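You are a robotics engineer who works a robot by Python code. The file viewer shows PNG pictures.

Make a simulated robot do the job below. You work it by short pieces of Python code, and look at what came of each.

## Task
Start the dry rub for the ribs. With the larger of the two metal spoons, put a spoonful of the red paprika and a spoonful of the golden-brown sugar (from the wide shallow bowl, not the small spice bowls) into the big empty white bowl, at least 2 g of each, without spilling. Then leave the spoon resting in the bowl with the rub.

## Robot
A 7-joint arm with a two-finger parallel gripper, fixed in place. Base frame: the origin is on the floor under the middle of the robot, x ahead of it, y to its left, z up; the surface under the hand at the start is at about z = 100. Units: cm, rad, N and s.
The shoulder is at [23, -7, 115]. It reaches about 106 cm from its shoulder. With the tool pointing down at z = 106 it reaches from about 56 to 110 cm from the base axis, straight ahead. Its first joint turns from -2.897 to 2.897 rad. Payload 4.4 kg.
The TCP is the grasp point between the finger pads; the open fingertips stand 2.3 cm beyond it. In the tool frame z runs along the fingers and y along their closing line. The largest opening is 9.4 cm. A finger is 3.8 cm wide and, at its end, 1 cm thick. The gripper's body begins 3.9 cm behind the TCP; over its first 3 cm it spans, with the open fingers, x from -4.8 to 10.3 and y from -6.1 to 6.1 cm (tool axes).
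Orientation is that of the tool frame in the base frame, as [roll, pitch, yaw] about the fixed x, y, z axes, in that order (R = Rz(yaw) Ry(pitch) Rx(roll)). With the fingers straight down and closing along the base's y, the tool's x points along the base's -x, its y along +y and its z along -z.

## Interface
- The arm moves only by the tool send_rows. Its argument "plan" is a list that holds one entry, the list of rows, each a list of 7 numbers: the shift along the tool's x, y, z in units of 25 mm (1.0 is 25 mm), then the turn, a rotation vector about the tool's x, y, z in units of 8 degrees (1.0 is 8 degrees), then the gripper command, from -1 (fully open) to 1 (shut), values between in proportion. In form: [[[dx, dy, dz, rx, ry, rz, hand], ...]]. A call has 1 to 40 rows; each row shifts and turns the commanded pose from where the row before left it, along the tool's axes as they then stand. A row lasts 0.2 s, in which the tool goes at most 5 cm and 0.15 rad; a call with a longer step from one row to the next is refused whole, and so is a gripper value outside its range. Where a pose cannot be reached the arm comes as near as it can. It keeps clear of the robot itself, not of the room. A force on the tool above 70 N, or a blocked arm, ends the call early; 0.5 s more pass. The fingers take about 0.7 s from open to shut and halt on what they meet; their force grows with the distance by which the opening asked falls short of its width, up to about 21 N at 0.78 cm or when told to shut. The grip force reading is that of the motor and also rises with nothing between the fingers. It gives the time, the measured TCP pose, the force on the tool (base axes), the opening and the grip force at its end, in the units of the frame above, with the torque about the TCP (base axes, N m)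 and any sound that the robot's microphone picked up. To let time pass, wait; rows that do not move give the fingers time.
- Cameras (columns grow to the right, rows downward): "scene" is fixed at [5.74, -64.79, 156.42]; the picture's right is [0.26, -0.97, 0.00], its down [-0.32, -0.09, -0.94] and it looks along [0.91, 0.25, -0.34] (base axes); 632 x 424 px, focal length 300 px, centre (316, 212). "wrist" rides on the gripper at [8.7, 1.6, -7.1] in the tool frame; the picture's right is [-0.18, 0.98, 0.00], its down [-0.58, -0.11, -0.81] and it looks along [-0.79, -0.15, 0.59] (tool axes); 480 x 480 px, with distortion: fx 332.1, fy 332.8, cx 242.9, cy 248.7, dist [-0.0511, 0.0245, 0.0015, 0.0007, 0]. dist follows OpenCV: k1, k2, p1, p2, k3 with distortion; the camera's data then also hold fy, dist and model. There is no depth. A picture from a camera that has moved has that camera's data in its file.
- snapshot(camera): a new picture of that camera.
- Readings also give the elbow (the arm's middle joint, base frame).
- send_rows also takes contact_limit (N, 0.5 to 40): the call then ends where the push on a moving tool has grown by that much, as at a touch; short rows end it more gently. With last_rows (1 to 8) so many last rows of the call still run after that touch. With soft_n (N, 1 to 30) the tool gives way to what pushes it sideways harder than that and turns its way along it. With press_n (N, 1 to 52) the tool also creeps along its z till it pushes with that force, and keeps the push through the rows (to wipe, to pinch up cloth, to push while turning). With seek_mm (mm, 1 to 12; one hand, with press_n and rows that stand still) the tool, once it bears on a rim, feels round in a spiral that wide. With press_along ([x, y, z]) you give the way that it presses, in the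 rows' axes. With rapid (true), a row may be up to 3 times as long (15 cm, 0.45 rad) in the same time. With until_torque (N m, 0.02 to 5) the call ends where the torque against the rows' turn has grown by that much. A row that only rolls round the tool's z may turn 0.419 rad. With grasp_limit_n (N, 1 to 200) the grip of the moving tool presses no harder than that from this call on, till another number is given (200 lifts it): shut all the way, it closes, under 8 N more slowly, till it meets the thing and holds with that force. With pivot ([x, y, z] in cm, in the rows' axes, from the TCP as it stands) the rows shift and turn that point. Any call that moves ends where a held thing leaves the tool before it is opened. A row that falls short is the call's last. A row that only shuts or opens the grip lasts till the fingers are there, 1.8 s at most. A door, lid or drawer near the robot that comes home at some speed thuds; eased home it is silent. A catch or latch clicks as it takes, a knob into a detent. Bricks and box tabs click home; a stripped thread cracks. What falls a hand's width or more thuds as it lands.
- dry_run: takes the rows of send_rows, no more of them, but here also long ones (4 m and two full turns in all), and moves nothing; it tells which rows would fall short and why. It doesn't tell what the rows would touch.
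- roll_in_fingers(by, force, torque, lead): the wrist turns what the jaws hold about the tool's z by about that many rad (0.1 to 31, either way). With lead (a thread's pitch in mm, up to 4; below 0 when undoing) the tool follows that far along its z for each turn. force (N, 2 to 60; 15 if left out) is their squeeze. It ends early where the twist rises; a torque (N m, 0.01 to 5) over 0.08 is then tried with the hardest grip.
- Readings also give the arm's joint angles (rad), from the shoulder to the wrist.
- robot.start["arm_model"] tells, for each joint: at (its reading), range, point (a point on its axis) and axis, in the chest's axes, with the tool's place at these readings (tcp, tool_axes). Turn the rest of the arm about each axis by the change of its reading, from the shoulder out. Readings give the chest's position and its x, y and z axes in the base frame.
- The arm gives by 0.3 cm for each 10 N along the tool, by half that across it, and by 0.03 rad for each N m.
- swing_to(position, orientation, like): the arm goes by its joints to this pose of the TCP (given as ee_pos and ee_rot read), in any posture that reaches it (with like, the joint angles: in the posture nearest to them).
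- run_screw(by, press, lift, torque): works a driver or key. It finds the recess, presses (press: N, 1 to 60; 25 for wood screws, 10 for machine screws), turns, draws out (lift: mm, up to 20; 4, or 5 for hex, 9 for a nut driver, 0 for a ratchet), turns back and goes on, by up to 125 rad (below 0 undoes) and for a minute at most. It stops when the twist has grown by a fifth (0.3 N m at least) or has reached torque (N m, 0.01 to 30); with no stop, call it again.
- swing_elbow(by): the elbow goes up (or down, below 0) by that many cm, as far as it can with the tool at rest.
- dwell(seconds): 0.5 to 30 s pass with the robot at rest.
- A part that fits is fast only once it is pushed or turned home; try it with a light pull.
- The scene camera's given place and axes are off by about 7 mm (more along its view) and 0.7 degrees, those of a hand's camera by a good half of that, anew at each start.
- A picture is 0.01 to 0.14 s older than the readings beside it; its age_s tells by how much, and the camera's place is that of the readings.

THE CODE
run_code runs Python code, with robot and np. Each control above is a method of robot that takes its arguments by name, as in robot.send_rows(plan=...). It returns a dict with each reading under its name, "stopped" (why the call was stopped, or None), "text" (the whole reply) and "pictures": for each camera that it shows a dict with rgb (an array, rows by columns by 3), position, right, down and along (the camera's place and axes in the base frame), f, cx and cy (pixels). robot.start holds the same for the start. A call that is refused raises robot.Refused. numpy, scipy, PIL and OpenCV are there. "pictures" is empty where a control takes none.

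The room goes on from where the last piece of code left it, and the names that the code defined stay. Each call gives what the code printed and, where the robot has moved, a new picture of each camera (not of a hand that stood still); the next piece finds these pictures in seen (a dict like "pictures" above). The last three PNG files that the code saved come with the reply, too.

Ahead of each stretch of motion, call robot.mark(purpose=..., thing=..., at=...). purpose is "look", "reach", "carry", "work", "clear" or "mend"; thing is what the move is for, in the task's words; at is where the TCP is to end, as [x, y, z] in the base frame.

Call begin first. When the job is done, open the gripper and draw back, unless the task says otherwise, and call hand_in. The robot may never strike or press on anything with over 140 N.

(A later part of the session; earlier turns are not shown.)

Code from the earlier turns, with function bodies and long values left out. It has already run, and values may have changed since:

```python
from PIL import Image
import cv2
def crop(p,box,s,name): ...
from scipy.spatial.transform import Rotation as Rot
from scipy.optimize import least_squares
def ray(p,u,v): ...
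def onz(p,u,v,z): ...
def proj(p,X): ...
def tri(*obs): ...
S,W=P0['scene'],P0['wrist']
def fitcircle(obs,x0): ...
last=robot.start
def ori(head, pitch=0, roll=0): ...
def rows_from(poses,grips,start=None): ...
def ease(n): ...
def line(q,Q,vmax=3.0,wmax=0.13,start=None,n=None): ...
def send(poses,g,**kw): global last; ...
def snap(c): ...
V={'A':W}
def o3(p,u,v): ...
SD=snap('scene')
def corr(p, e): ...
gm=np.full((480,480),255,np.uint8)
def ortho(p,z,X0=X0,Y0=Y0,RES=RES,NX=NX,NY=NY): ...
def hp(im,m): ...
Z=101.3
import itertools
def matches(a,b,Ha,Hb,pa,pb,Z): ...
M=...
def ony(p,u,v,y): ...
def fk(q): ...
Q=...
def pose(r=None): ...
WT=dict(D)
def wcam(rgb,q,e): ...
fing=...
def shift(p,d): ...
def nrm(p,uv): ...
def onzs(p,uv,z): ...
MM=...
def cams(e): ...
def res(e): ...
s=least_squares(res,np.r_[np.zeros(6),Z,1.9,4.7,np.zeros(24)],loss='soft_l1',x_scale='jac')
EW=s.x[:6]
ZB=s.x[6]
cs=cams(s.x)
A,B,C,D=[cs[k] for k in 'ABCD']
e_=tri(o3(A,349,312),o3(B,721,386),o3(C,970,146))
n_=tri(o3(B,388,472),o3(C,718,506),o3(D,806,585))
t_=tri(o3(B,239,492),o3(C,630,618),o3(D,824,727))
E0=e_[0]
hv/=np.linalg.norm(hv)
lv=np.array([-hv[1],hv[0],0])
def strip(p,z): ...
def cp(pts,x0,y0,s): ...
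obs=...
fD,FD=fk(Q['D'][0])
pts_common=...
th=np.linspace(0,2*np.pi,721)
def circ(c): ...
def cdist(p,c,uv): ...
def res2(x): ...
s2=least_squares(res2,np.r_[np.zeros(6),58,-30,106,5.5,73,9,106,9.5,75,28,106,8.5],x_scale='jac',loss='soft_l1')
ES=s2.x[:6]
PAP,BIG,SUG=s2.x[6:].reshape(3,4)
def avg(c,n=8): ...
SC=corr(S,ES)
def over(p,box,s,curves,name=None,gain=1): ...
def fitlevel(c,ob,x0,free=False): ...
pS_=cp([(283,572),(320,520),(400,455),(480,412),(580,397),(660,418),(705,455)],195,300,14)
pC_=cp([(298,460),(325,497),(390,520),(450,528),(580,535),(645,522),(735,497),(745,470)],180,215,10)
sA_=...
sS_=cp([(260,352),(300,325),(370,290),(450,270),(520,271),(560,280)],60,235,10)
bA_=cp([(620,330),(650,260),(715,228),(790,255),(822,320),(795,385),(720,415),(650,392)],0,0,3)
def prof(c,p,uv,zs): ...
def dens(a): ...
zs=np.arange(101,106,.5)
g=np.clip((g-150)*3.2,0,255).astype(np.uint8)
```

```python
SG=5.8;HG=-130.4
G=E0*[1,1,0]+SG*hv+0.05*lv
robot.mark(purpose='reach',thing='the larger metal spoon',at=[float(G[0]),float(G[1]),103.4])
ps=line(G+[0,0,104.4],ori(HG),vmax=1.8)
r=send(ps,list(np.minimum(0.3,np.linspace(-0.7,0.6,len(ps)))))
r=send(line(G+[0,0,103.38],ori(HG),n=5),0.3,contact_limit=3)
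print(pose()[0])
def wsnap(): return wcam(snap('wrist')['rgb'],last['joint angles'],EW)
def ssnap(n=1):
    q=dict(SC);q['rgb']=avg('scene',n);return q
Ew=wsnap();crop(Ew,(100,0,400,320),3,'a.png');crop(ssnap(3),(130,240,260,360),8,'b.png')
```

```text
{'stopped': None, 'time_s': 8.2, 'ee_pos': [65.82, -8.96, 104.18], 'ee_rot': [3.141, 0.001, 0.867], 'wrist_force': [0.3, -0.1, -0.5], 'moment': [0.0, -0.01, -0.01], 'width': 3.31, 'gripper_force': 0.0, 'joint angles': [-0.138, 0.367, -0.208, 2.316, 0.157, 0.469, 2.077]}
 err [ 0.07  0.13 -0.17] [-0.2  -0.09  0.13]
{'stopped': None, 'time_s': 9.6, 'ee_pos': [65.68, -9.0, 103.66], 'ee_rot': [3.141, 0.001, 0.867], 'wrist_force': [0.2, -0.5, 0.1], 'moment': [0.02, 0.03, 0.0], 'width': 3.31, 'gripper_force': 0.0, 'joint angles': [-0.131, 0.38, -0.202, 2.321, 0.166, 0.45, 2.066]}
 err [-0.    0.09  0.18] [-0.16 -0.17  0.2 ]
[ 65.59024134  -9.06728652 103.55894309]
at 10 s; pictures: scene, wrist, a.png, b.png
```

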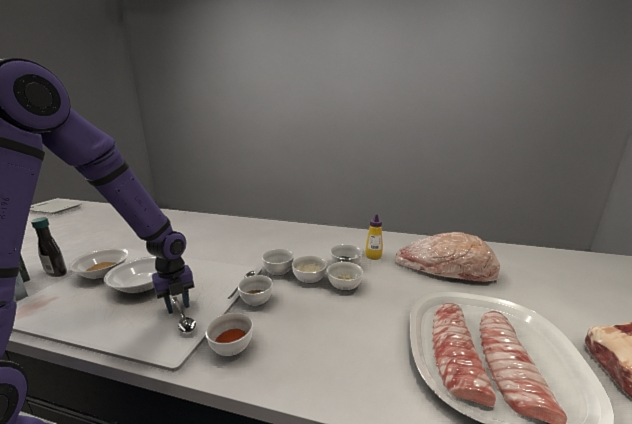

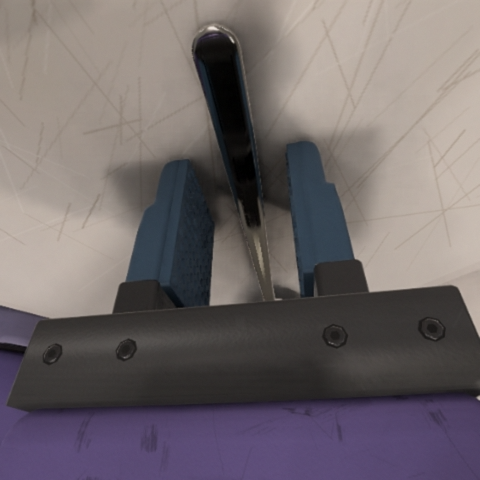

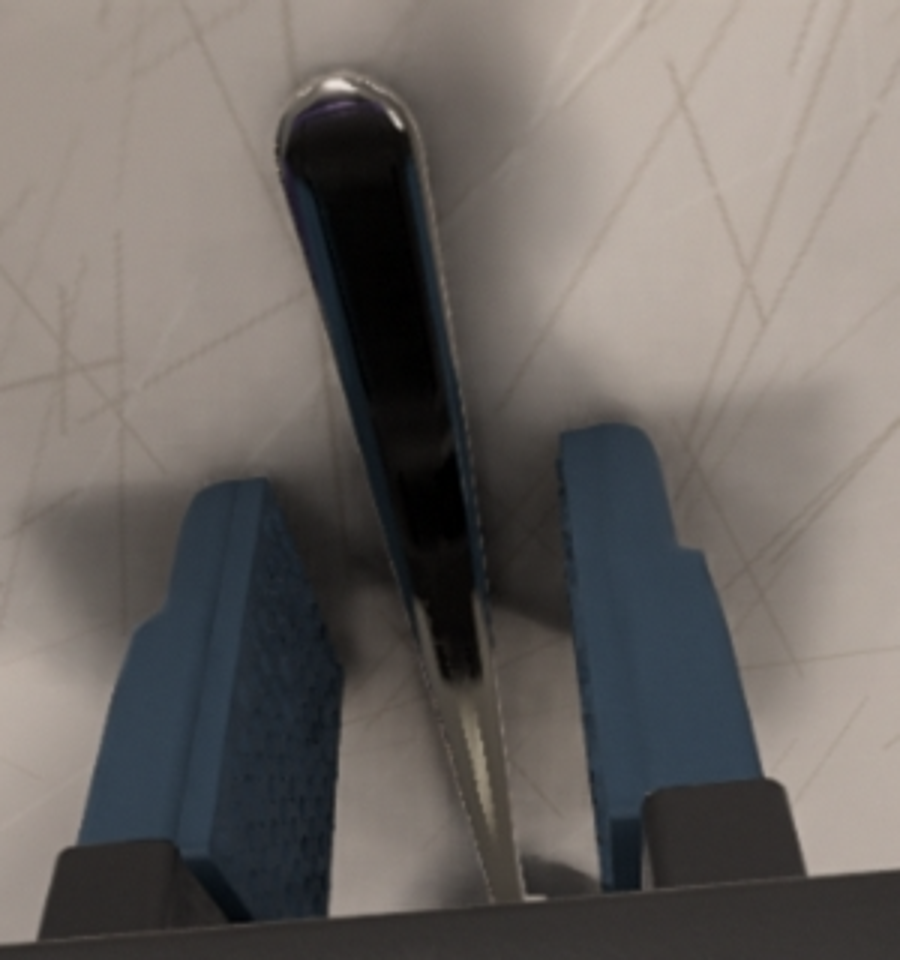

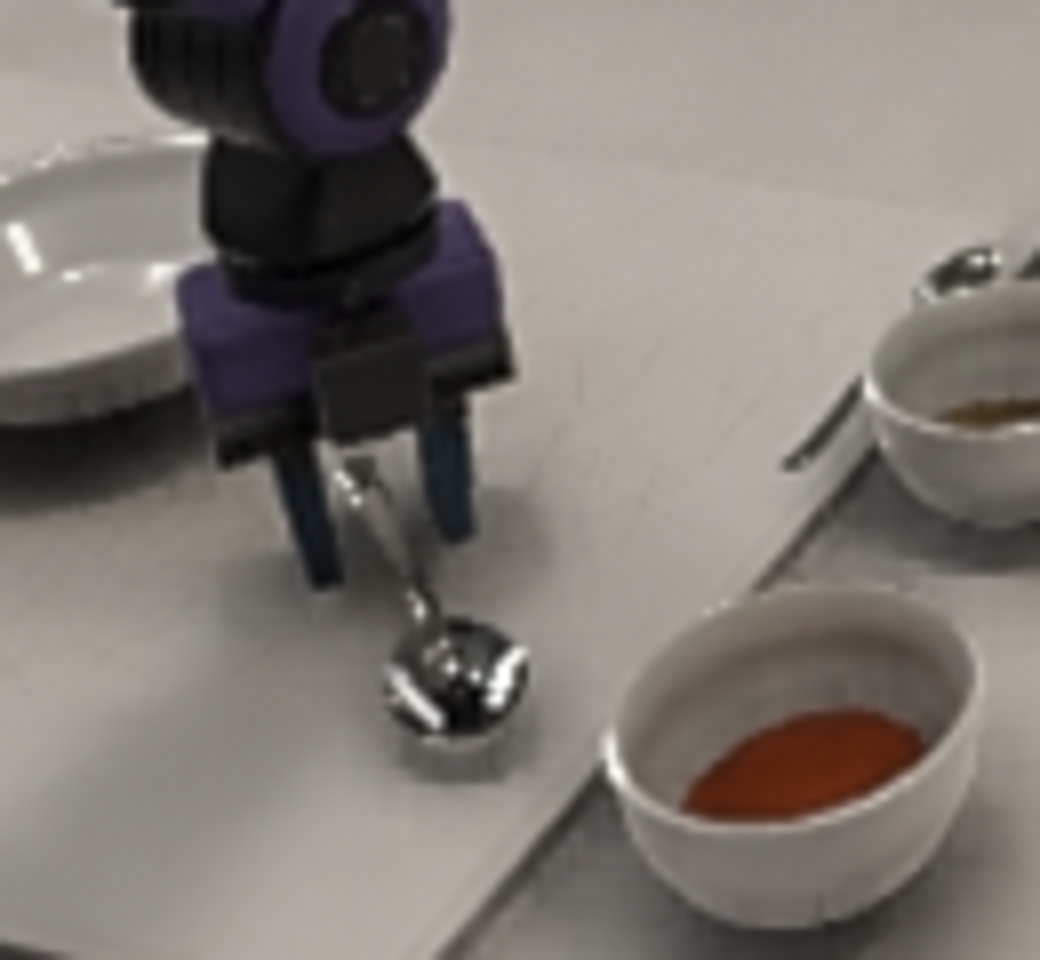

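```python
gm0=gm.copy()
gm=np.full((480,480),255,np.uint8)
cv2.fillPoly(gm,[np.array([(0,295),(110,275),(135,205),(160,152),(200,150),(185,20),(245,15),(262,135),(318,135),(345,185),(375,270),(480,250),(480,480),(0,480)])],0)
HE=hp(*ortho(Ew,ZB));gmE=gm;gm=gm0
HR={k:hp(*ortho(cs[k],ZB)) for k in 'ABCD'}
def locate(p,Hp):
    m=sum([matches(k,'E',HR[k],Hp,cs[k],p,ZB) for k in 'ABCD'],[])
    Xw=np.array([onz(cs[a],*ua,ZB) for a,_,ua,_,_ in m]);uv=np.array([x[3] for x in m])
    s=least_squares(lambda d:np.r_[((onzs(shift(p,d),uv,ZB)-Xw)[:,:2]/.03).ravel(),d[3:]/.002],np.zeros(6),loss='soft_l1',x_scale='jac')
    print(len(m),s.x.round(4),np.std(s.fun)*.03);return shift(p,s.x)
E=locate(Ew,HE)
print('end',tri(o3(A,349,312),o3(B,721,386),o3(C,970,146),(E,*cp([(338,70)],100,0,3)[0])))
wt=corr(WT,EW)
for u,v in [(266,480),(560,435),(342,680)]: print('finger',onz(wt,*cp([(u,v)],100,0,3)[0],2.3).round(2))
for u,v in [(276,155),(423,135),(364,465),(474,448)]: print('handle',onz(wt,*cp([(u,v)],100,0,3)[0],2.3).round(2))
```

```text
code6:13: RuntimeWarning: overflow encountered in cast
  uv=proj(p,Pts).reshape(NY,NX,2).astype(np.float32)
25 [ 0.0139 -0.0409  0.0183 -0.0001  0.0011 -0.0007] 0.005358288159977956
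end (array([ 69.4 ,  -4.83, 101.05]), [0.02, 0.08, 0.07, 0.02])
finger [ 1.79 -1.73  2.3 ]
finger [1.78 1.71 2.3 ]
finger [-1.9  -1.77  2.3 ]
handle [ 5.24 -0.52  2.3 ]
handle [5.16 0.79 2.3 ]
handle [ 1.79 -0.55  2.3 ]
handle [1.78 0.73 2.3 ]
at 10 s; pictures: none, as the robot has not moved
```

```python
p,R=pose()
r=send([(p+[0,0,-0.09]+0.04*lv,R),(p+[0,0,-0.17]+0.08*lv,R)],0.3,contact_limit=3);print(pose()[0])
```

```text
{'stopped': "stopped in row 2: the force on the tool changed by as much as was asked; the commanded pose now lies on the row's line, as far along as the tool got", 'time_s': 10.8, 'ee_pos': [65.69, -9.05, 103.62], 'ee_rot': [-3.141, 0.001, 0.867], 'wrist_force': [-0.1, -0.2, 1.7], 'moment': [0.09, 0.02, 0.0], 'width': 3.31, 'gripper_force': 0.0, 'joint angles': [-0.127, 0.382, -0.201, 2.321, 0.169, 0.449, 2.063]}
 err [-0.07 -0.06  0.08] [ 0.07  0.04 -0.16]
[ 65.5830781   -9.17791498 103.47225785]
at 11 s; pictures: scene, wrist
```

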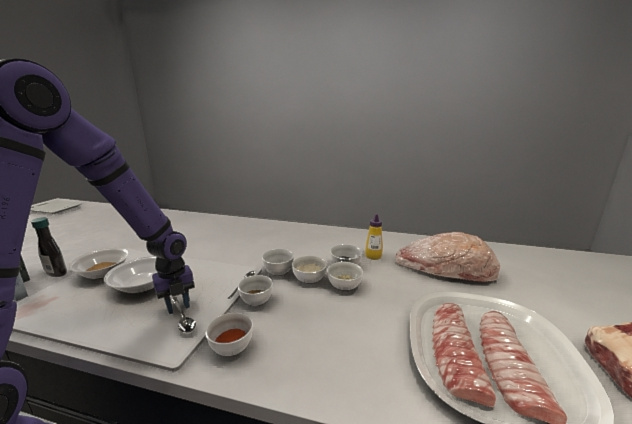

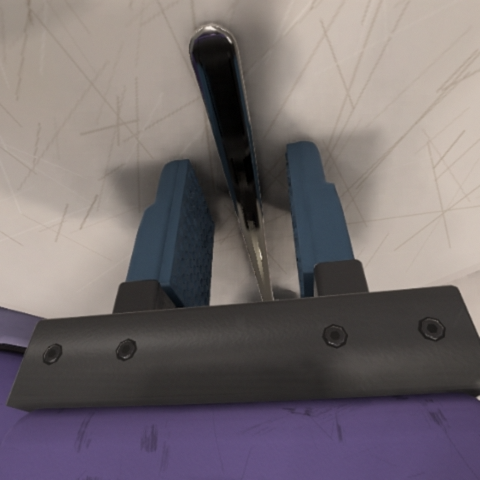

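```python
Wpre=wsnap();Spre=ssnap(4)
p,R=pose()
r=send([(p,R)]*5,[0.55,0.75,1,1,1]);print(pose()[0])
pG,RG=pose();Wg=wsnap();Sg=ssnap(4)
Image.fromarray(np.hstack([over(Wpre,(150,0,330,310),3,[]),over(Wg,(150,0,330,310),3,[])])).save('a.png')
Image.fromarray(np.hstack([over(Spre,(155,285,215,345),10,[]),over(Sg,(155,285,215,345),10,[])])).save('b.png')
```

```text
{'stopped': None, 'time_s': 17.4, 'ee_pos': [65.64, -9.15, 103.55], 'ee_rot': [3.142, -0.001, 0.859], 'wrist_force': [-0.6, 0.2, -0.2], 'moment': [0.01, 0.0, 0.02], 'width': 1.12, 'gripper_force': 20.6, 'joint angles': [-0.124, 0.38, -0.199, 2.323, 0.175, 0.447, 2.063]}
 err [-0.04  0.    0.04] [ 0.19 -0.14 -0.38]
[ 65.54024333  -9.1747766  103.50761292]
at 17 s; pictures: scene, wrist, a.png, b.png
```

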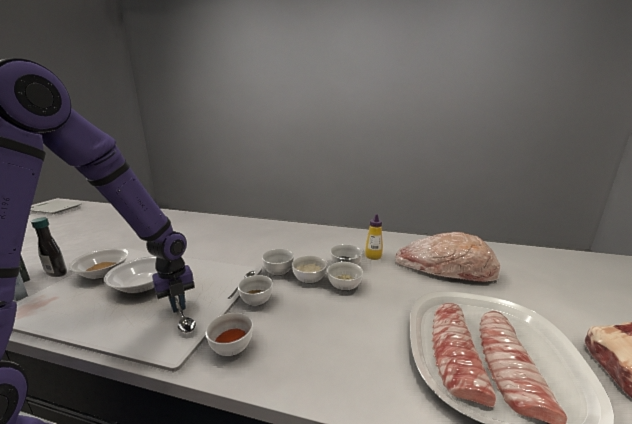

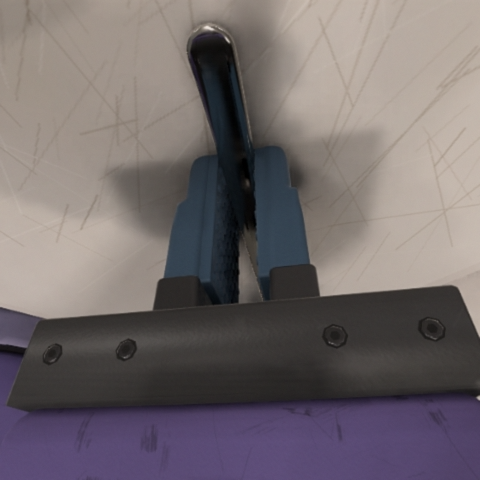

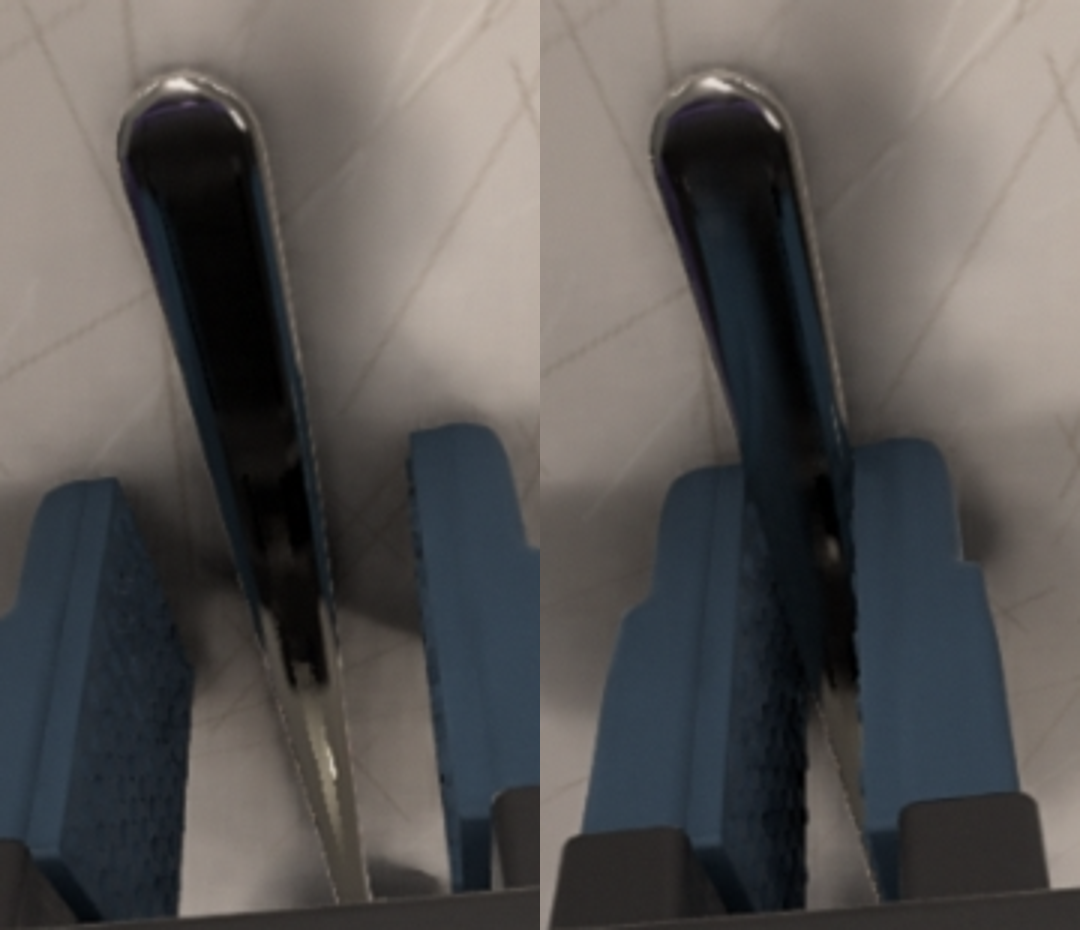

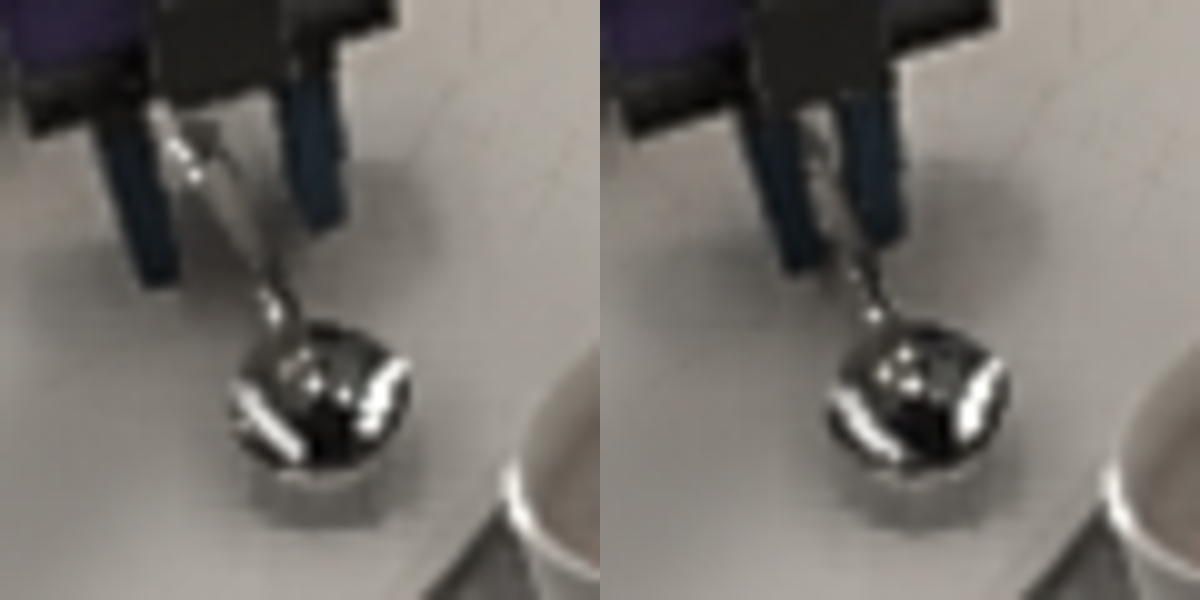

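```python
CMD=(pG.copy(),ori(HG))
def go(poses,g=1,**kw):
    global last,CMD
    last=robot.send_rows(plan=[rows_from(poses,g,start=CMD)],**kw)
    print({k:last[k] for k in ('stopped','time_s','ee_pos','wrist_force','moment','width','gripper_force','joint angles')})
    ex=[l for l in last['text'].split('\n') if l.split(':')[0] not in last and not l.startswith('joints allow')]
    if ex: print(ex)
    p,R=pose(); print(' err',(p-poses[-1][0]).round(2),np.degrees((R*poses[-1][1].inv()).as_rotvec()).round(2))
    CMD=poses[-1] if not last['stopped'] else (p,R)
    return last
TIP=np.array([-14.3,0,1.1])
def at_tip(X,head,pitch=0,roll=0,pt=None):
    R=ori(head,pitch,roll);return (np.array(X,float)-R.apply(TIP if pt is None else pt),R)
ph=np.linspace(0,2*np.pi,37)
def spoon_pts():
    rim=np.c_[3.2+3.2*np.cos(ph),2.1*np.sin(ph)*(1+.12*np.cos(ph)),0*ph]
    ss=np.arange(0,13.8,.5);hz=np.interp(ss,[0,2,4,6,8,10,12,13,13.7],[-1.1,-1.1,-.92,-.6,-.23,.15,.43,.4,.15])
    return np.r_[rim,np.c_[20.1-ss,0*ss,-hz]]+TIP
def spoon_w(pr=None):
    p,R=pr or pose();return p+R.apply(spoon_pts())
def show(name='b.png',n=3,half=32,s=9,gain=1.2):
    q=ssnap(n);sp=spoon_w();c=proj(q,sp[0])[0].astype(int);box=(c[0]-half,c[1]-half,c[0]+half,c[1]+half)
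    Image.fromarray(np.hstack([over(q,box,s,[],gain=gain),over(q,box,s,[sp],gain=gain)])).save(name);return q
def showw(name='a.png'):
    w=wsnap();Image.fromarray(np.hstack([over(Wg,(150,0,330,310),3,[]),over(w,(150,0,330,310),3,[])])).save(name);return w
over(Sg,(155,285,215,345),10,[spoon_w()],'c.png')
robot.mark(purpose='carry',thing='the larger metal spoon, to the red paprika',at=[59,-21,118])
r=go(line(pG+[-0.6,-1.6,7],ori(HG+4,3),vmax=1.6,start=CMD))
W1=showw();S1=show()
```

```text
{'stopped': None, 'time_s': 19.1, 'ee_pos': [65.05, -10.86, 110.59], 'wrist_force': [-0.2, 0.5, 0.4], 'moment': [0.02, -0.02, 0.02], 'width': 1.12, 'gripper_force': 20.2, 'joint angles': [-0.075, 0.225, -0.202, 2.304, 0.164, 0.599, 1.957]}
 err [-0.    0.   -0.07] [ 0.13  0.09 -0.4 ]
at 19 s; pictures: scene, wrist, c.png, a.png, b.png
```

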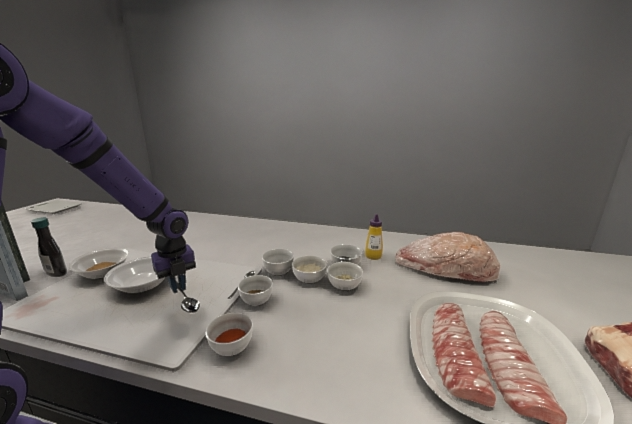

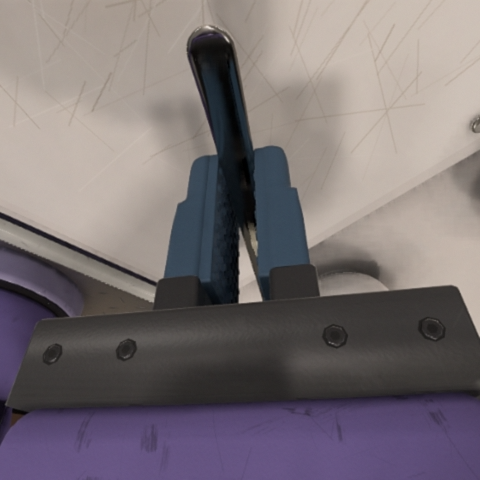

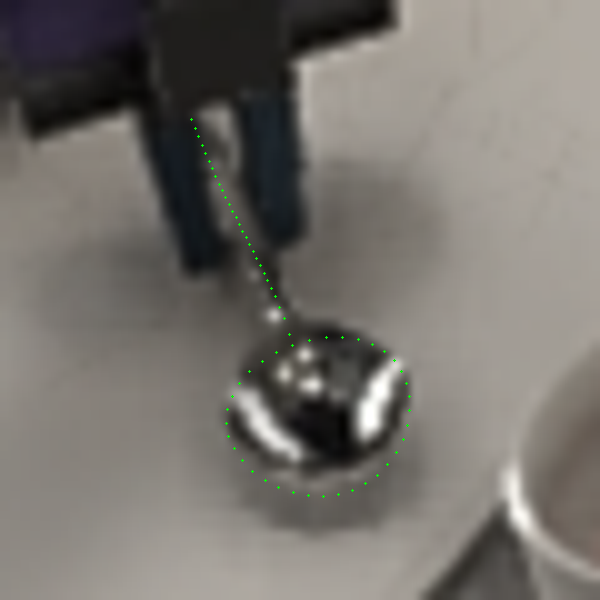

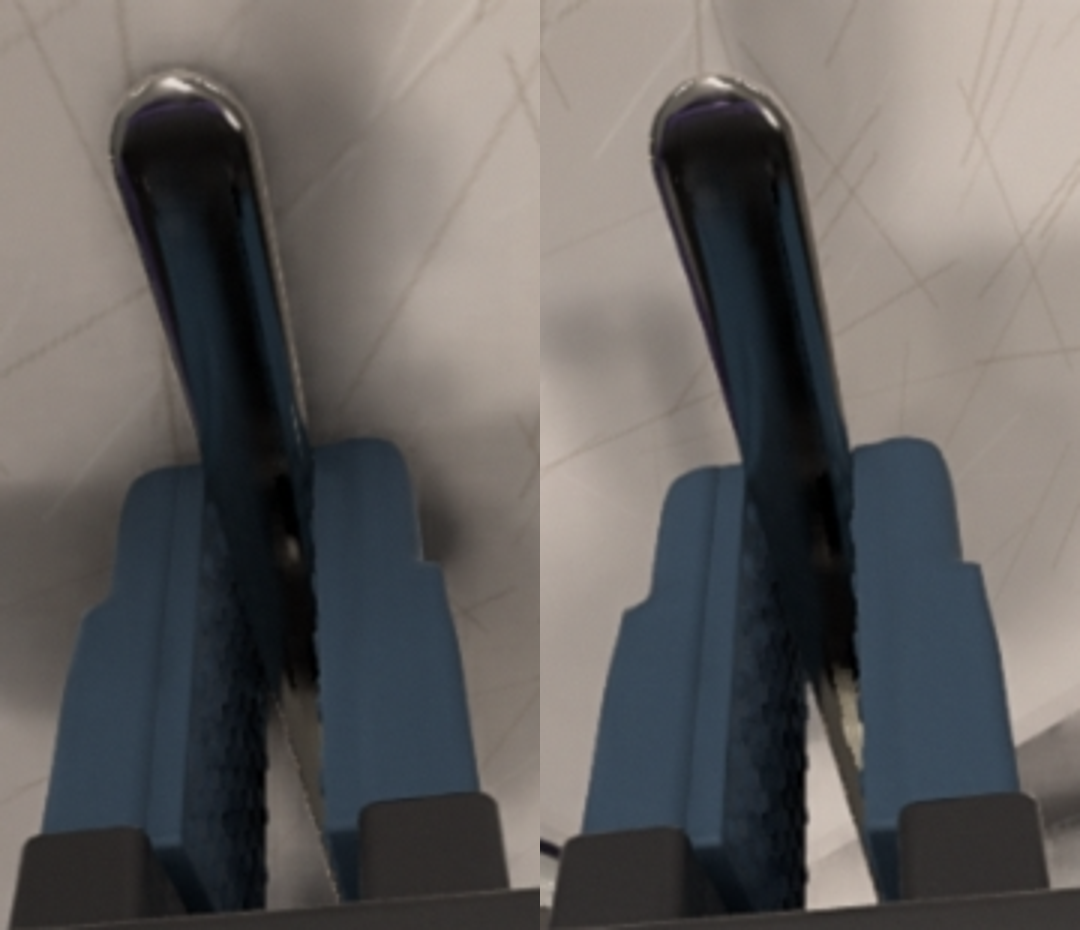

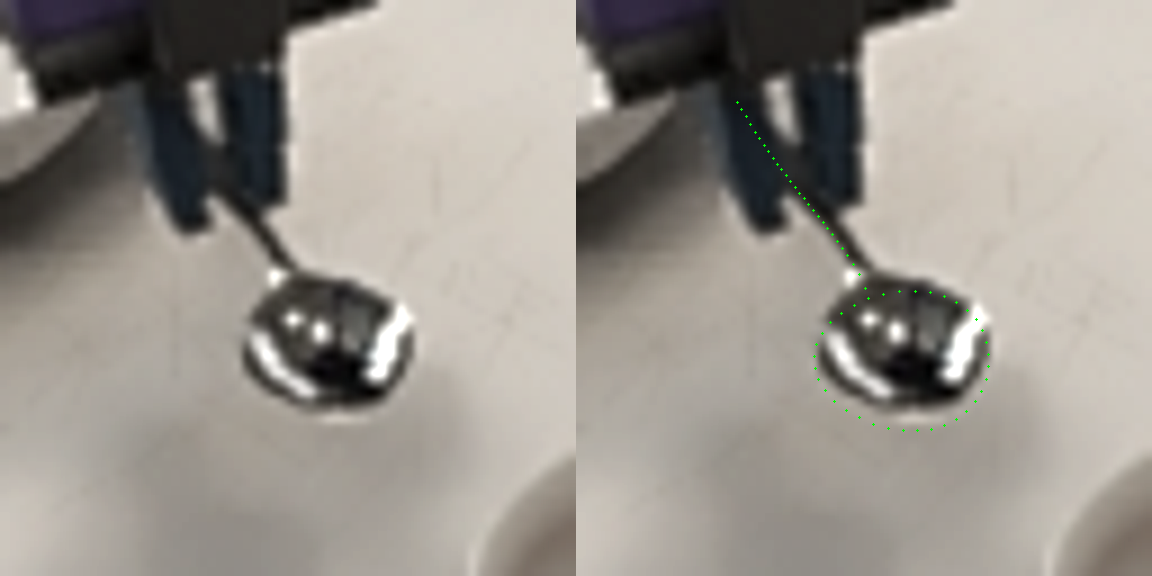

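```python
r=go(line([58.8,-17.8,117],ori(-125,5),vmax=2.6,start=CMD))
W2=wsnap();S2=show()
c=proj(W2,PAP[:3])[0].astype(int);bx2=(c[0]-75,c[1]-85,c[0]+75,c[1]+65);print(bx2)
over(W2,bx2,7,[circ(PAP)[::10],circ([*PAP[:2],102.05,3.9])[::15]],'a.png',1.15)
```

```text
{'stopped': None, 'time_s': 20.8, 'ee_pos': [58.83, -17.7, 116.94], 'wrist_force': [0.2, 0.8, -0.5], 'moment': [0.03, -0.01, -0.02], 'width': 1.12, 'gripper_force': 20.2, 'joint angles': [0.049, 0.021, -0.286, 2.354, 0.133, 0.749, 1.758]}
 err [-0.07 -0.   -0.11] [ 0.07  0.07 -0.44]
(np.int64(274), np.int64(139), np.int64(424), np.int64(289))
at 21 s; pictures: scene, wrist, b.png, a.png
```

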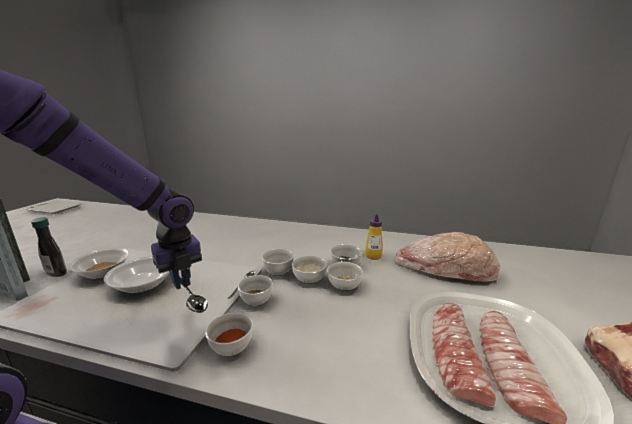

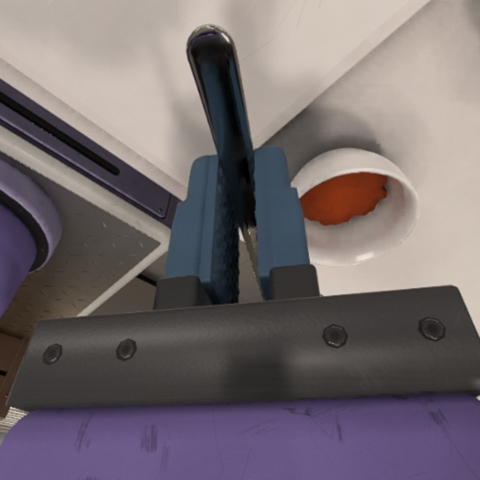

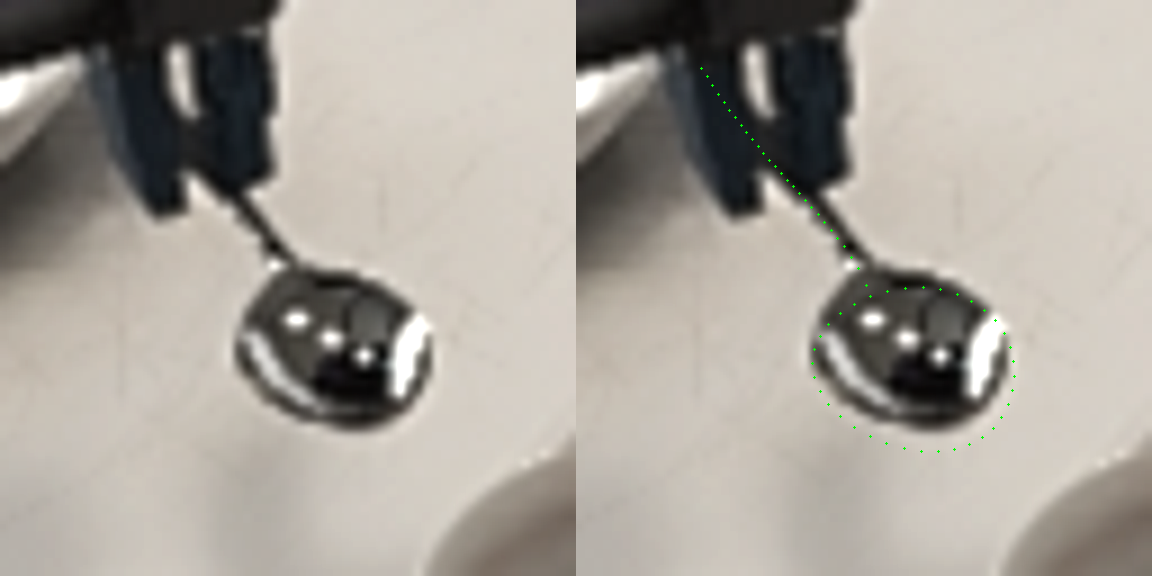

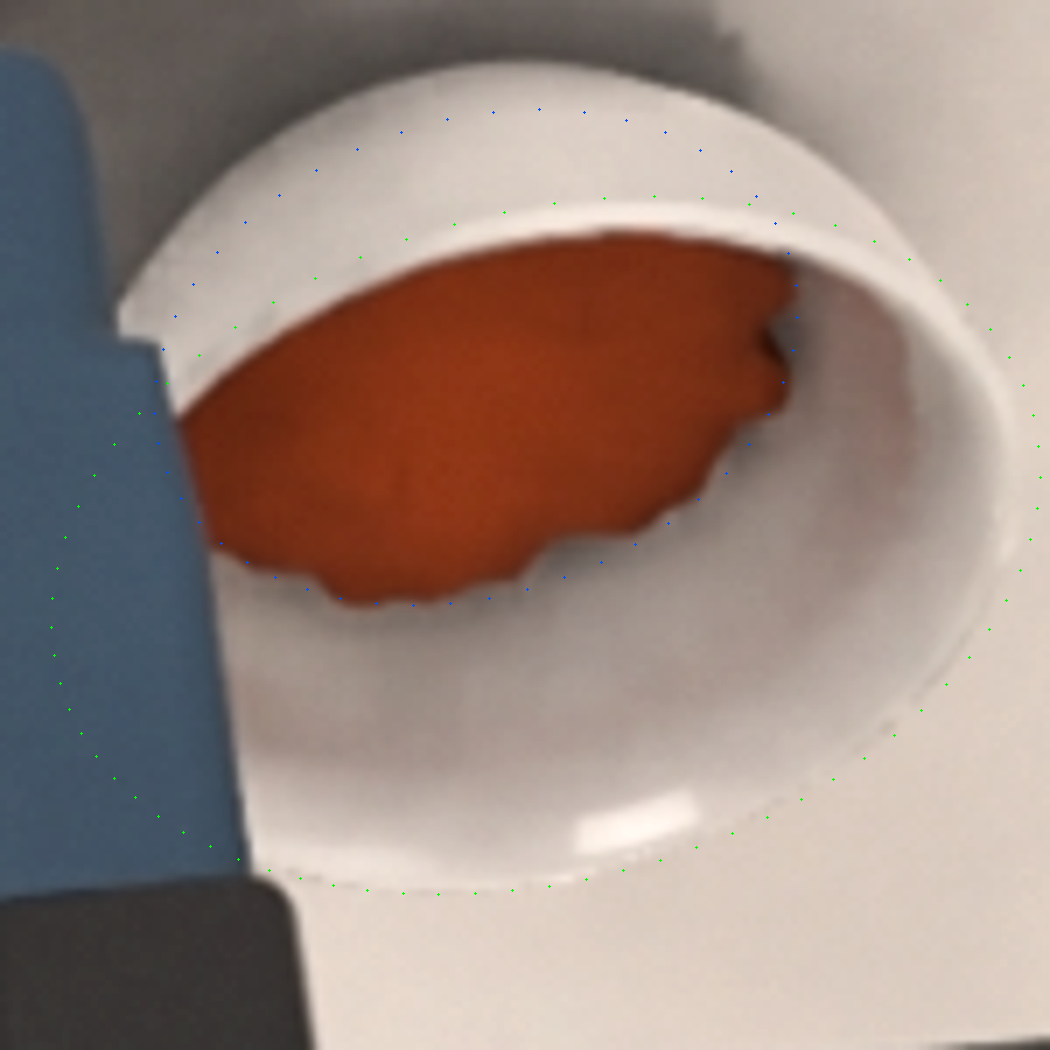

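```python
P1=fk([-0.075, 0.225, -0.202, 2.304, 0.164, 0.599, 1.957]);P2=pose()
def fmodel(pr,w):
    p,R=pr;out=[]
    for sy in (-1,1):
        y0,y1=sy*(w/2+.03),sy*(w/2+1.0)
        out.append(dens(np.array([[-1.87,y0,-1],[-1.87,y0,2.3],[-1.87,y1,2.3],[1.87,y1,2.3],[1.87,y0,2.3],[-1.87,y0,2.3]])))
    return p+R.apply(np.concatenate(out))
def tile(q,pr,w,sp=None):
    q=dict(SC,rgb=q['rgb']);c=proj(q,pr[0])[0].astype(int);box=(c[0]-26,c[1]-12,c[0]+34,c[1]+43)
    print(box);return over(q,box,10,[fmodel(pr,w)]+([spoon_w(pr)] if w<2 else []),gain=1.35)
Image.fromarray(np.vstack([np.hstack([tile(SD,(fD,FD),9.37),tile(Sg,(pG,RG),1.12)]),np.hstack([tile(S1,P1,1.12),tile(S2,P2,1.12)])])).save('a.png')
sp0=spoon_w((G+[0,0,103.5],ori(HG)))
def tl(p):
    c=proj(p,sp0[:37].mean(0))[0].astype(int);return over(p,(c[0]-32,c[1]-32,c[0]+32,c[1]+32),8,[sp0],gain=1.2)
Image.fromarray(np.hstack([tl(B),tl(C),tl(D)])).save('b.png')
```

```text
(np.int64(142), np.int64(253), np.int64(202), np.int64(308))
(np.int64(150), np.int64(288), np.int64(210), np.int64(343))
(np.int64(150), np.int64(269), np.int64(210), np.int64(324))
(np.int64(153), np.int64(264), np.int64(213), np.int64(319))
at 21 s; pictures: a.png, b.png
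```

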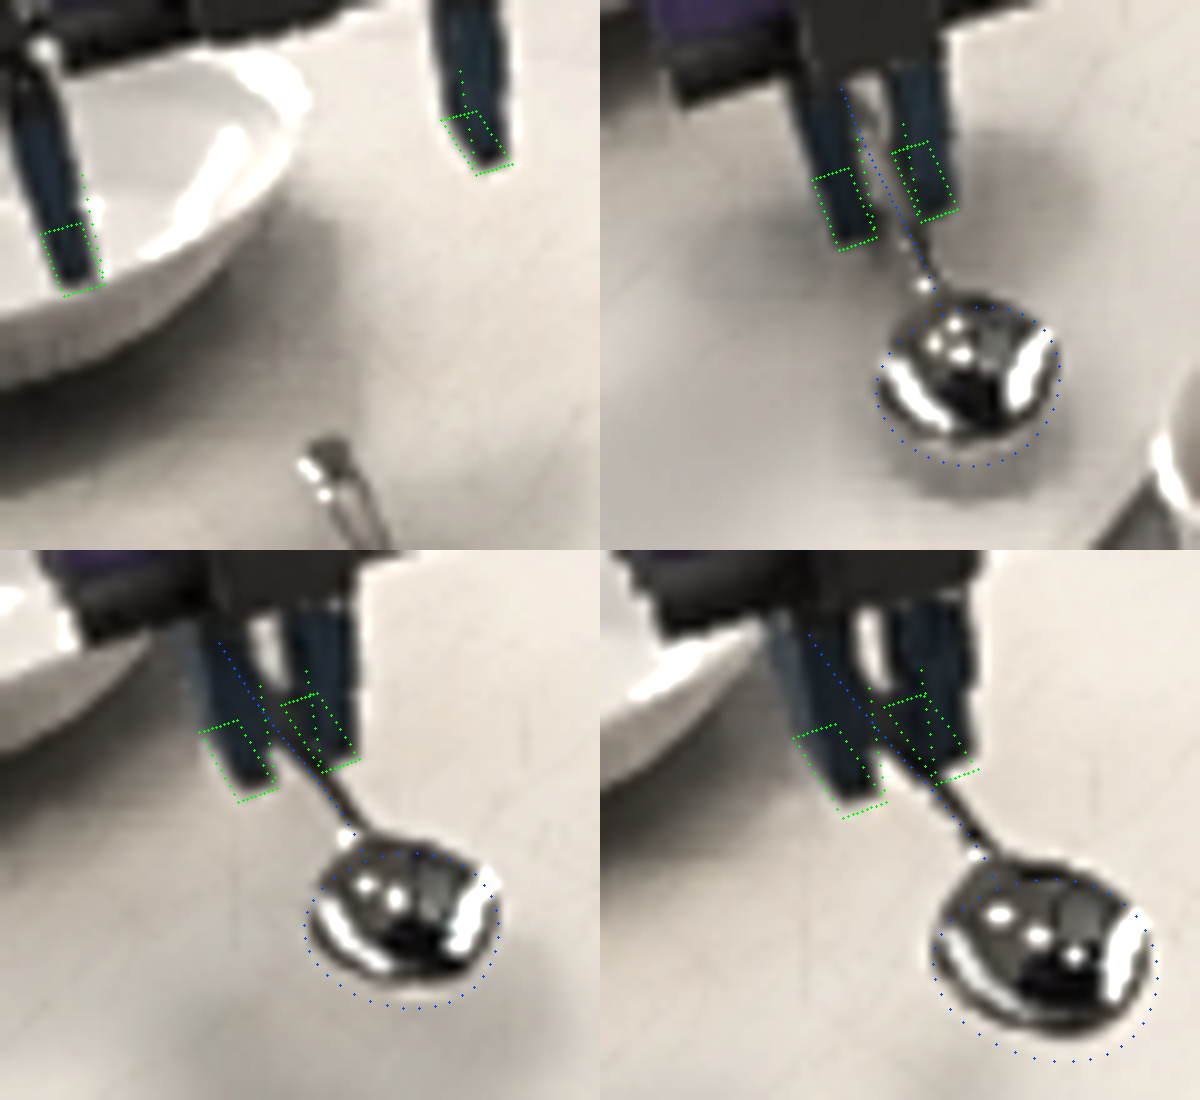

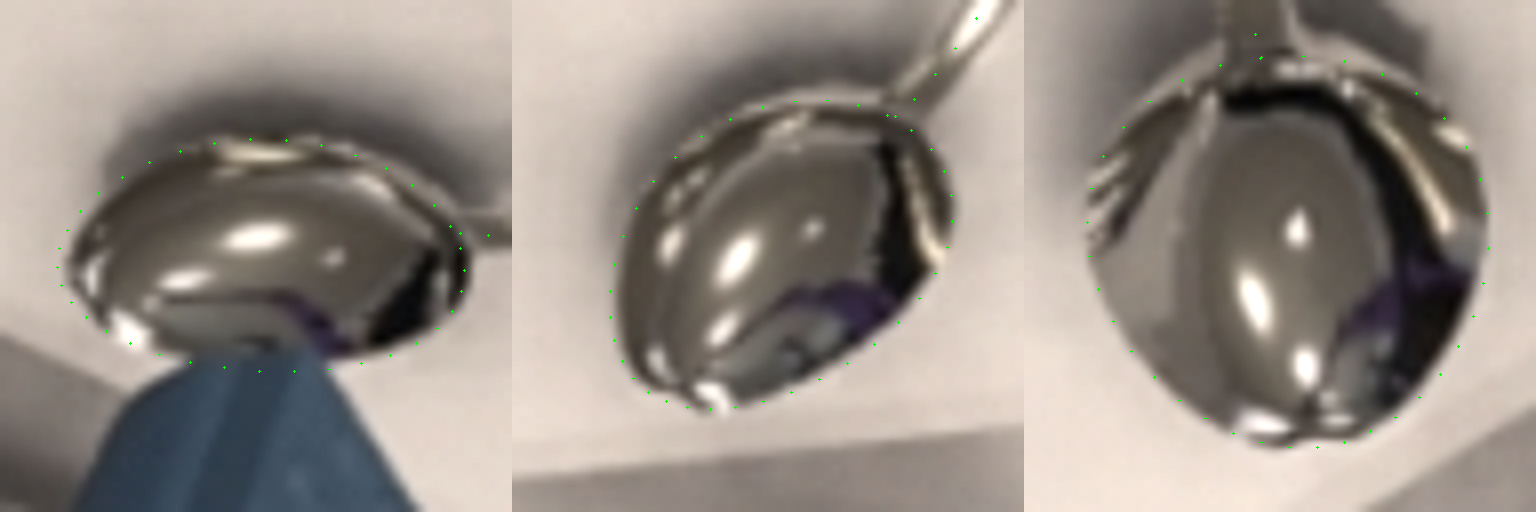

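```python
obs['pap'].append(('W2',cp([(240,335),(360,265),(500,215),(650,198),(790,220),(900,265),(1000,370),(1025,470),(1000,590),(940,680),(860,752),(730,830),(550,884),(400,892),(300,880)],274,139,7)))
cs['W2']=W2
def fc(pr,sy,w): return pr[0]+pr[1].apply([-1.8,sy*(w/2+.47),2.28])
pts_common=pts_common[:2]+[(fc((fD,FD),-1,9.37),cp([(80,287)],142,253,10)[0]),(fc((fD,FD),1,9.37),cp([(491,168)],142,253,10)[0]),
 (fc((pG,RG),-1,1.12),cp([(255,241)],150,288,10)[0]),(fc((pG,RG),1,1.12),cp([(337,212)],150,288,10)[0]),
 (fc(P1,-1,1.12),cp([(258,789-550)],150,269,10)[0]),(fc(P1,1,1.12),cp([(342,760-550)],150,269,10)[0]),
 (fc(P2,-1,1.12),cp([(261,801-550)],153,264,10)[0]),(fc(P2,1,1.12),cp([(358,767-550)],153,264,10)[0])]
spo=[((pG,RG),'S',cp([(277,372),(290,328),(370,292),(425,310),(458,365),(440,418),(380,452),(305,428)],150,288,10)),
     (P1,'S',cp([(310,368),(328,320),(410,292),(470,312),(500,360),(480,412),(415,448),(345,422)],150,269,10)),
     (P2,'S',cp([(331,392),(350,338),(445,311),(510,340),(552,402),(530,458),(465,489),(385,465)],153,264,10)),
     ((G+[0,0,103.5],ori(HG)),'D',cp([(739,650),(760,700),(800,726),(845,722),(880,685),(891,640),(875,602),(752,612)],0,0,3)),
     ((G+[0,0,103.5],ori(HG)),'C',cp([(197,985),(215,915),(265,855),(450,905),(440,960),(380,1018),(300,1062),(222,1045)],170,30,6)),
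     ((G+[0,0,103.5],ori(HG)),'B',cp([(135,428),(175,362),(250,318),(490,420),(460,478),(400,508),(230,507),(160,478)],60,100,7))]
th1=np.linspace(0,2*np.pi,361)
def pdist(q,uv):
    out=[]
    for x in uv:
        i=np.linalg.norm(q[:-1]-x,axis=1).argmin();t=q[i+1]-q[i];t/=np.linalg.norm(t);out.append(t[0]*(x-q[i])[1]-t[1]*(x-q[i])[0])
    return np.array(out)
def res3(x):
    r=[res2(x[:18])];c=dict(cs);c['S']=corr(S,x[:6]);tx,ty,tz,a,b,k,sl=x[18:]
    rim=np.c_[tx+a+a*np.cos(th1),ty+b*np.sin(th1)*(1+k*np.cos(th1)),tz-sl*a*(1+np.cos(th1))]
    for pr,v,uv in spo: r.append(pdist(proj(c[v],pr[0]+pr[1].apply(rim)),uv)/.6)
    return np.concatenate(r)
s3=least_squares(res3,np.r_[s2.x,-14.2,0,1.1,3.2,2.1,.12,0],x_scale='jac',loss='soft_l1')
print(s3.x[:6].round(4),'\n',s3.x[6:18].reshape(3,4).round(2),'\n',s3.x[18:].round(3),np.std(s3.fun),np.sqrt(np.diag(np.linalg.inv(s3.jac.T@s3.jac))).round(2))
ES=s3.x[:6];PAP,BIG,SUG=s3.x[6:18].reshape(3,4);SC=corr(S,ES)
p2_=cp([(215,548),(300,575),(360,605),(430,602),(515,580),(560,540),(635,532),(700,495),(740,425),(790,390),(798,285)],274,139,7)
print('pap',fitlevel(PAP,[(SC,pS_)],[102.5,4]),fitlevel(PAP,[(W2,p2_)],[102.5,4]),fitlevel(PAP,[(SC,pS_),(C,pC_),(W2,p2_)],[102.5,4]))
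print('sug',fitlevel(SUG,[(A,sA_)],[103,4.5]),fitlevel(SUG,[(SC,sS_)],[103,4.5]),fitlevel(SUG,[(A,sA_),(SC,sS_)],[103,4.5],True))
zs=np.arange(100,106,.5);print(zs)
print(prof(PAP,W2,dens(cp([(120,300),(180,218),(260,145),(350,92),(440,66),(520,58),(620,68),(720,100),(810,152),(880,215),(940,285)],274,139,7)),zs))
print('inner rim',np.linalg.norm(onzs(W2,cp([(260,348),(420,268),(620,230),(790,255),(900,312),(990,440)],274,139,7),PAP[2]+.05)[:,:2]-PAP[:2],axis=1))
```

```text
[ 0.2461  0.6419  0.4574 -0.0019  0.0135  0.0025] 
 [[ 57.01 -30.75 105.8    5.38]
 [ 72.6    9.3  106.15   9.51]
 [ 75.43  28.25 106.03   8.56]] 
 [-1.4088e+01 -2.6000e-02  9.5500e-01  3.1940e+00  2.0780e+00  9.3000e-02
 -9.0000e-03] 0.9576067125559664 [0.25 0.34 0.4  0.   0.   0.   0.03 0.06 0.05 0.02 0.08 0.04 0.13 0.04
 0.19 0.13 0.25 0.07 0.07 0.03 0.06 0.04 0.03 0.04 0.02]
pap (array([102.22,   3.74]), np.float64(0.41)) (array([101.5 ,   4.18]), np.float64(1.52)) (array([101.74,   4.04]), np.float64(1.29))
sug (array([102.3 ,   5.03]), np.float64(0.83)) (array([102.7 ,   4.83]), np.float64(0.58)) (array([102.82,   4.95,  -0.37,  -0.21]), np.float64(0.73))
[100.  100.5 101.  101.5 102.  102.5 103.  103.5 104.  104.5 105.  105.5]
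[3.26, 3.61, 3.94, 4.25, 4.51, 4.73, 4.91, 5.03, 5.13, 5.21, 5.28, 5.37]
inner rim [5.0580962  5.07878197 5.10314665 5.05428867 5.02089511 5.02888931]
at 21 s; pictures: none, as the robot has not moved
```

```python
TIP=np.array([-14.12,0,1.03])
from scipy.interpolate import PchipInterpolator
def spoon_solid():
    P=[]
    for f in np.linspace(0,np.pi/2,9):
        rr=np.cos(f);zz=1.3*(1-rr**2)**0.75
        P.append(np.c_[3.2+3.2*rr*np.cos(ph),2.08*rr*np.sin(ph)*(1+.1*rr*np.cos(ph)),np.full(len(ph),zz)])
    ss=np.arange(0,13.8,.2);hz=np.interp(ss,[0,2,4,6,8,10,12,13,13.7],[-1.15,-1.15,-.97,-.65,-.28,.1,.38,.35,.1])-.18
    return np.concatenate(P)+TIP,np.c_[20-ss,0*ss,-hz]+TIP
def sdist(prof_,c,X):
    pr=np.array(prof_,float);q=np.c_[np.linalg.norm(X[:,:2]-c[:2],axis=1),X[:,2]];best=np.full(len(q),1e9)
    for a,b in zip(pr[:-1],pr[1:]):
        t=np.clip((q-a)@(b-a)/((b-a)@(b-a)),0,1);best=np.minimum(best,np.linalg.norm(q-a-t[:,None]*(b-a),axis=1))
    ins=(q[:,0]<pr[-1,0])&(q[:,1]<np.interp(q[:,0],pr[:,0],pr[:,1]))
    return np.where(ins,-best,best)
FT=np.array([[x,y,2.35] for x in np.linspace(-1.9,1.9,9) for y in (-1.6,0,1.6)])
def clear(prof_,c,pr):
    b,h=spoon_solid();p,R=pr
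    return [round(float(sdist(prof_,c,p+R.apply(x)).min()),2) for x in (b,h,FT)]
PP=[(0,100.5),(2.2,100.5),(2.7,100.7),(3.1,101.05),(3.5,101.55),(3.85,102.1),(4.3,103),(4.65,104),(5.02,105.9),(5.4,105.9)]
def sc(c,head,u,z,t,l=0,roll=0):
    h=np.radians(head);return at_tip([c[0]+u*np.cos(h)-l*np.sin(h),c[1]+u*np.sin(h)+l*np.cos(h),z],head,t,roll)
HP=-95
keys=[(-1.6,107,60),(-1.9,102.6,60),(-1.6,101.4,59),(-1.2,100.85,58),(0,100.85,52),(1.2,100.87,45),(2.2,100.98,39),(2.9,101.35,33.5),(3.45,102.0,28),(3.9,102.9,21.5),(4.1,104.2,13),(4.0,105.8,4),(3.8,107.5,0),(3.4,109.5,0)]
for k in keys: print(k,clear(PP,PAP,sc(PAP,HP,*k)),sc(PAP,HP,*k)[0].round(1))
print(robot.dry_run(plan=[rows_from([sc(PAP,HP,*k) for k in keys],1,start=CMD)])['text'])
ps=line(*sc(PAP,HP,*keys[0]),start=CMD);print(len(ps),[(p+R.apply(TIP)).round(1) for p,R in ps])
```

```text
(-1.6, 107, 60) [2.61, 6.62, 11.55] [ 57.7 -23.  119.7]
(-1.9, 102.6, 60) [-0.08, 2.22, 7.61] [ 57.7 -22.7 115.3]
(-1.6, 101.4, 59) [-0.13, 0.97, 6.42] [ 57.7 -22.8 114. ]
(-1.2, 100.85, 58) [0.08, 0.53, 5.73] [ 57.7 -23.  113.4]
(0, 100.85, 52) [0.33, 0.98, 4.92] [ 57.7 -22.9 112.6]
(1.2, 100.87, 45) [0.32, 1.04, 4.0] [ 57.7 -22.7 111.6]
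(2.2, 100.98, 39) [0.39, 0.81, 3.24] [ 57.7 -22.7 110.7]
(2.9, 101.35, 33.5) [0.34, 0.61, 2.84] [ 57.7 -22.5 110. ]
(3.45, 102.0, 28) [0.28, 0.54, 2.65] [ 57.8 -22.2 109.5]
(3.9, 102.9, 21.5) [0.31, 0.48, 2.57] [ 57.8 -21.9 109. ]
(4.1, 104.2, 13) [0.58, 0.42, 2.71] [ 57.8 -21.4 108.4]
(4.0, 105.8, 4) [0.98, 0.56, 2.94] [ 57.9 -20.8 107.8]
(3.8, 107.5, 0) [1.95, 1.62, 3.03] [ 57.9 -20.5 108.5]
(3.4, 109.5, 0) [3.75, 3.65, 4.11] [ 57.9 -20.1 110.5]
every row is in reach
11 [array([ 51.1, -29.6, 114.2]), array([ 51.5, -30.1, 113.4]), array([ 52.1, -30.5, 112.4]), array([ 52.7, -30.7, 111.4]), array([ 53.5, -30.9, 110.4]), array([ 54.2, -30.8, 109.5]), array([ 55. , -30.6, 108.7]), array([ 55.7, -30.3, 108. ]), array([ 56.3, -29.9, 107.5]), array([ 56.8, -29.5, 107.2]), array([ 57.2, -29.2, 107. ])]
at 21 s; pictures: scene, wrist
```

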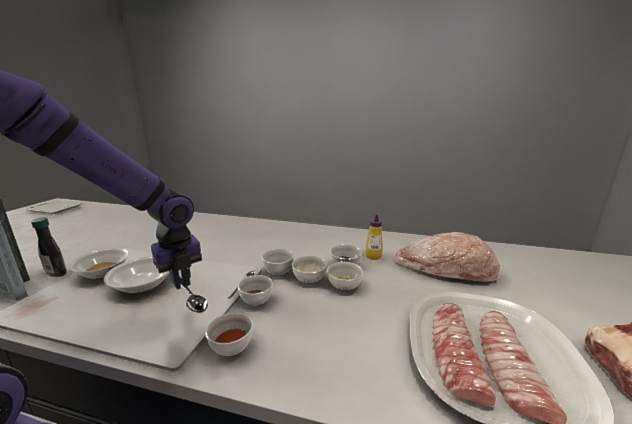

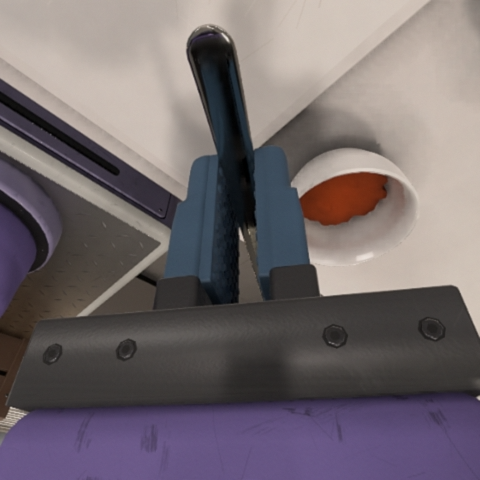

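```python
def path(c,head,keys,ns):
    t=np.r_[0,np.cumsum(ns)];f=PchipInterpolator(t,np.array(keys,float))
    ks=f(np.arange(1,t[-1]+1));return [sc(c,head,*k) for k in ks],ks
def state(c,head):
    p,R=pose();X=p+R.apply(TIP);h=np.radians(head);d=X[:2]-c[:2];n=R.apply([-1,0,0])
    return np.round([d@[np.cos(h),np.sin(h)],X[2],np.degrees(np.arcsin(-n[2])),d@[-np.sin(h),np.cos(h)]],2)
k0=(-1.2,107.5,60);k1=(-1.5,103.0,65)
ps=line(*sc(PAP,HP,*k0),start=CMD,wmax=.12)+path(PAP,HP,[k0,(-1.45,104.2,64),k1],[3,3])[0]
print([min(clear(PP,PAP,x)) for x in ps])
robot.mark(purpose='carry',thing='the larger metal spoon, to the red paprika',at=ps[-1][0].round(1).tolist())
r=go(ps);print(state(PAP,HP))
W3=showw();S3=show()
```

```text
[7.44, 6.93, 6.32, 5.68, 5.05, 4.52, 4.14, 3.96, 3.86, 3.69, 3.46, 3.25, 2.26, 1.56, 1.17, 0.95, 0.79, 0.75]
{'stopped': None, 'time_s': 24.8, 'ee_pos': [57.7, -24.25, 116.19], 'wrist_force': [-0.2, -0.2, 0.2], 'moment': [-0.01, -0.03, 0.02], 'width': 1.12, 'gripper_force': 20.2, 'joint angles': [0.471, 0.408, -0.372, 2.197, 0.826, 1.618, 0.318]}
 err [ 0.03 -0.1  -0.05] [-0.08 -0.39 -0.19]
[ -1.39 102.95  64.95   0.11]
at 25 s; pictures: scene, wrist, a.png, b.png
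```

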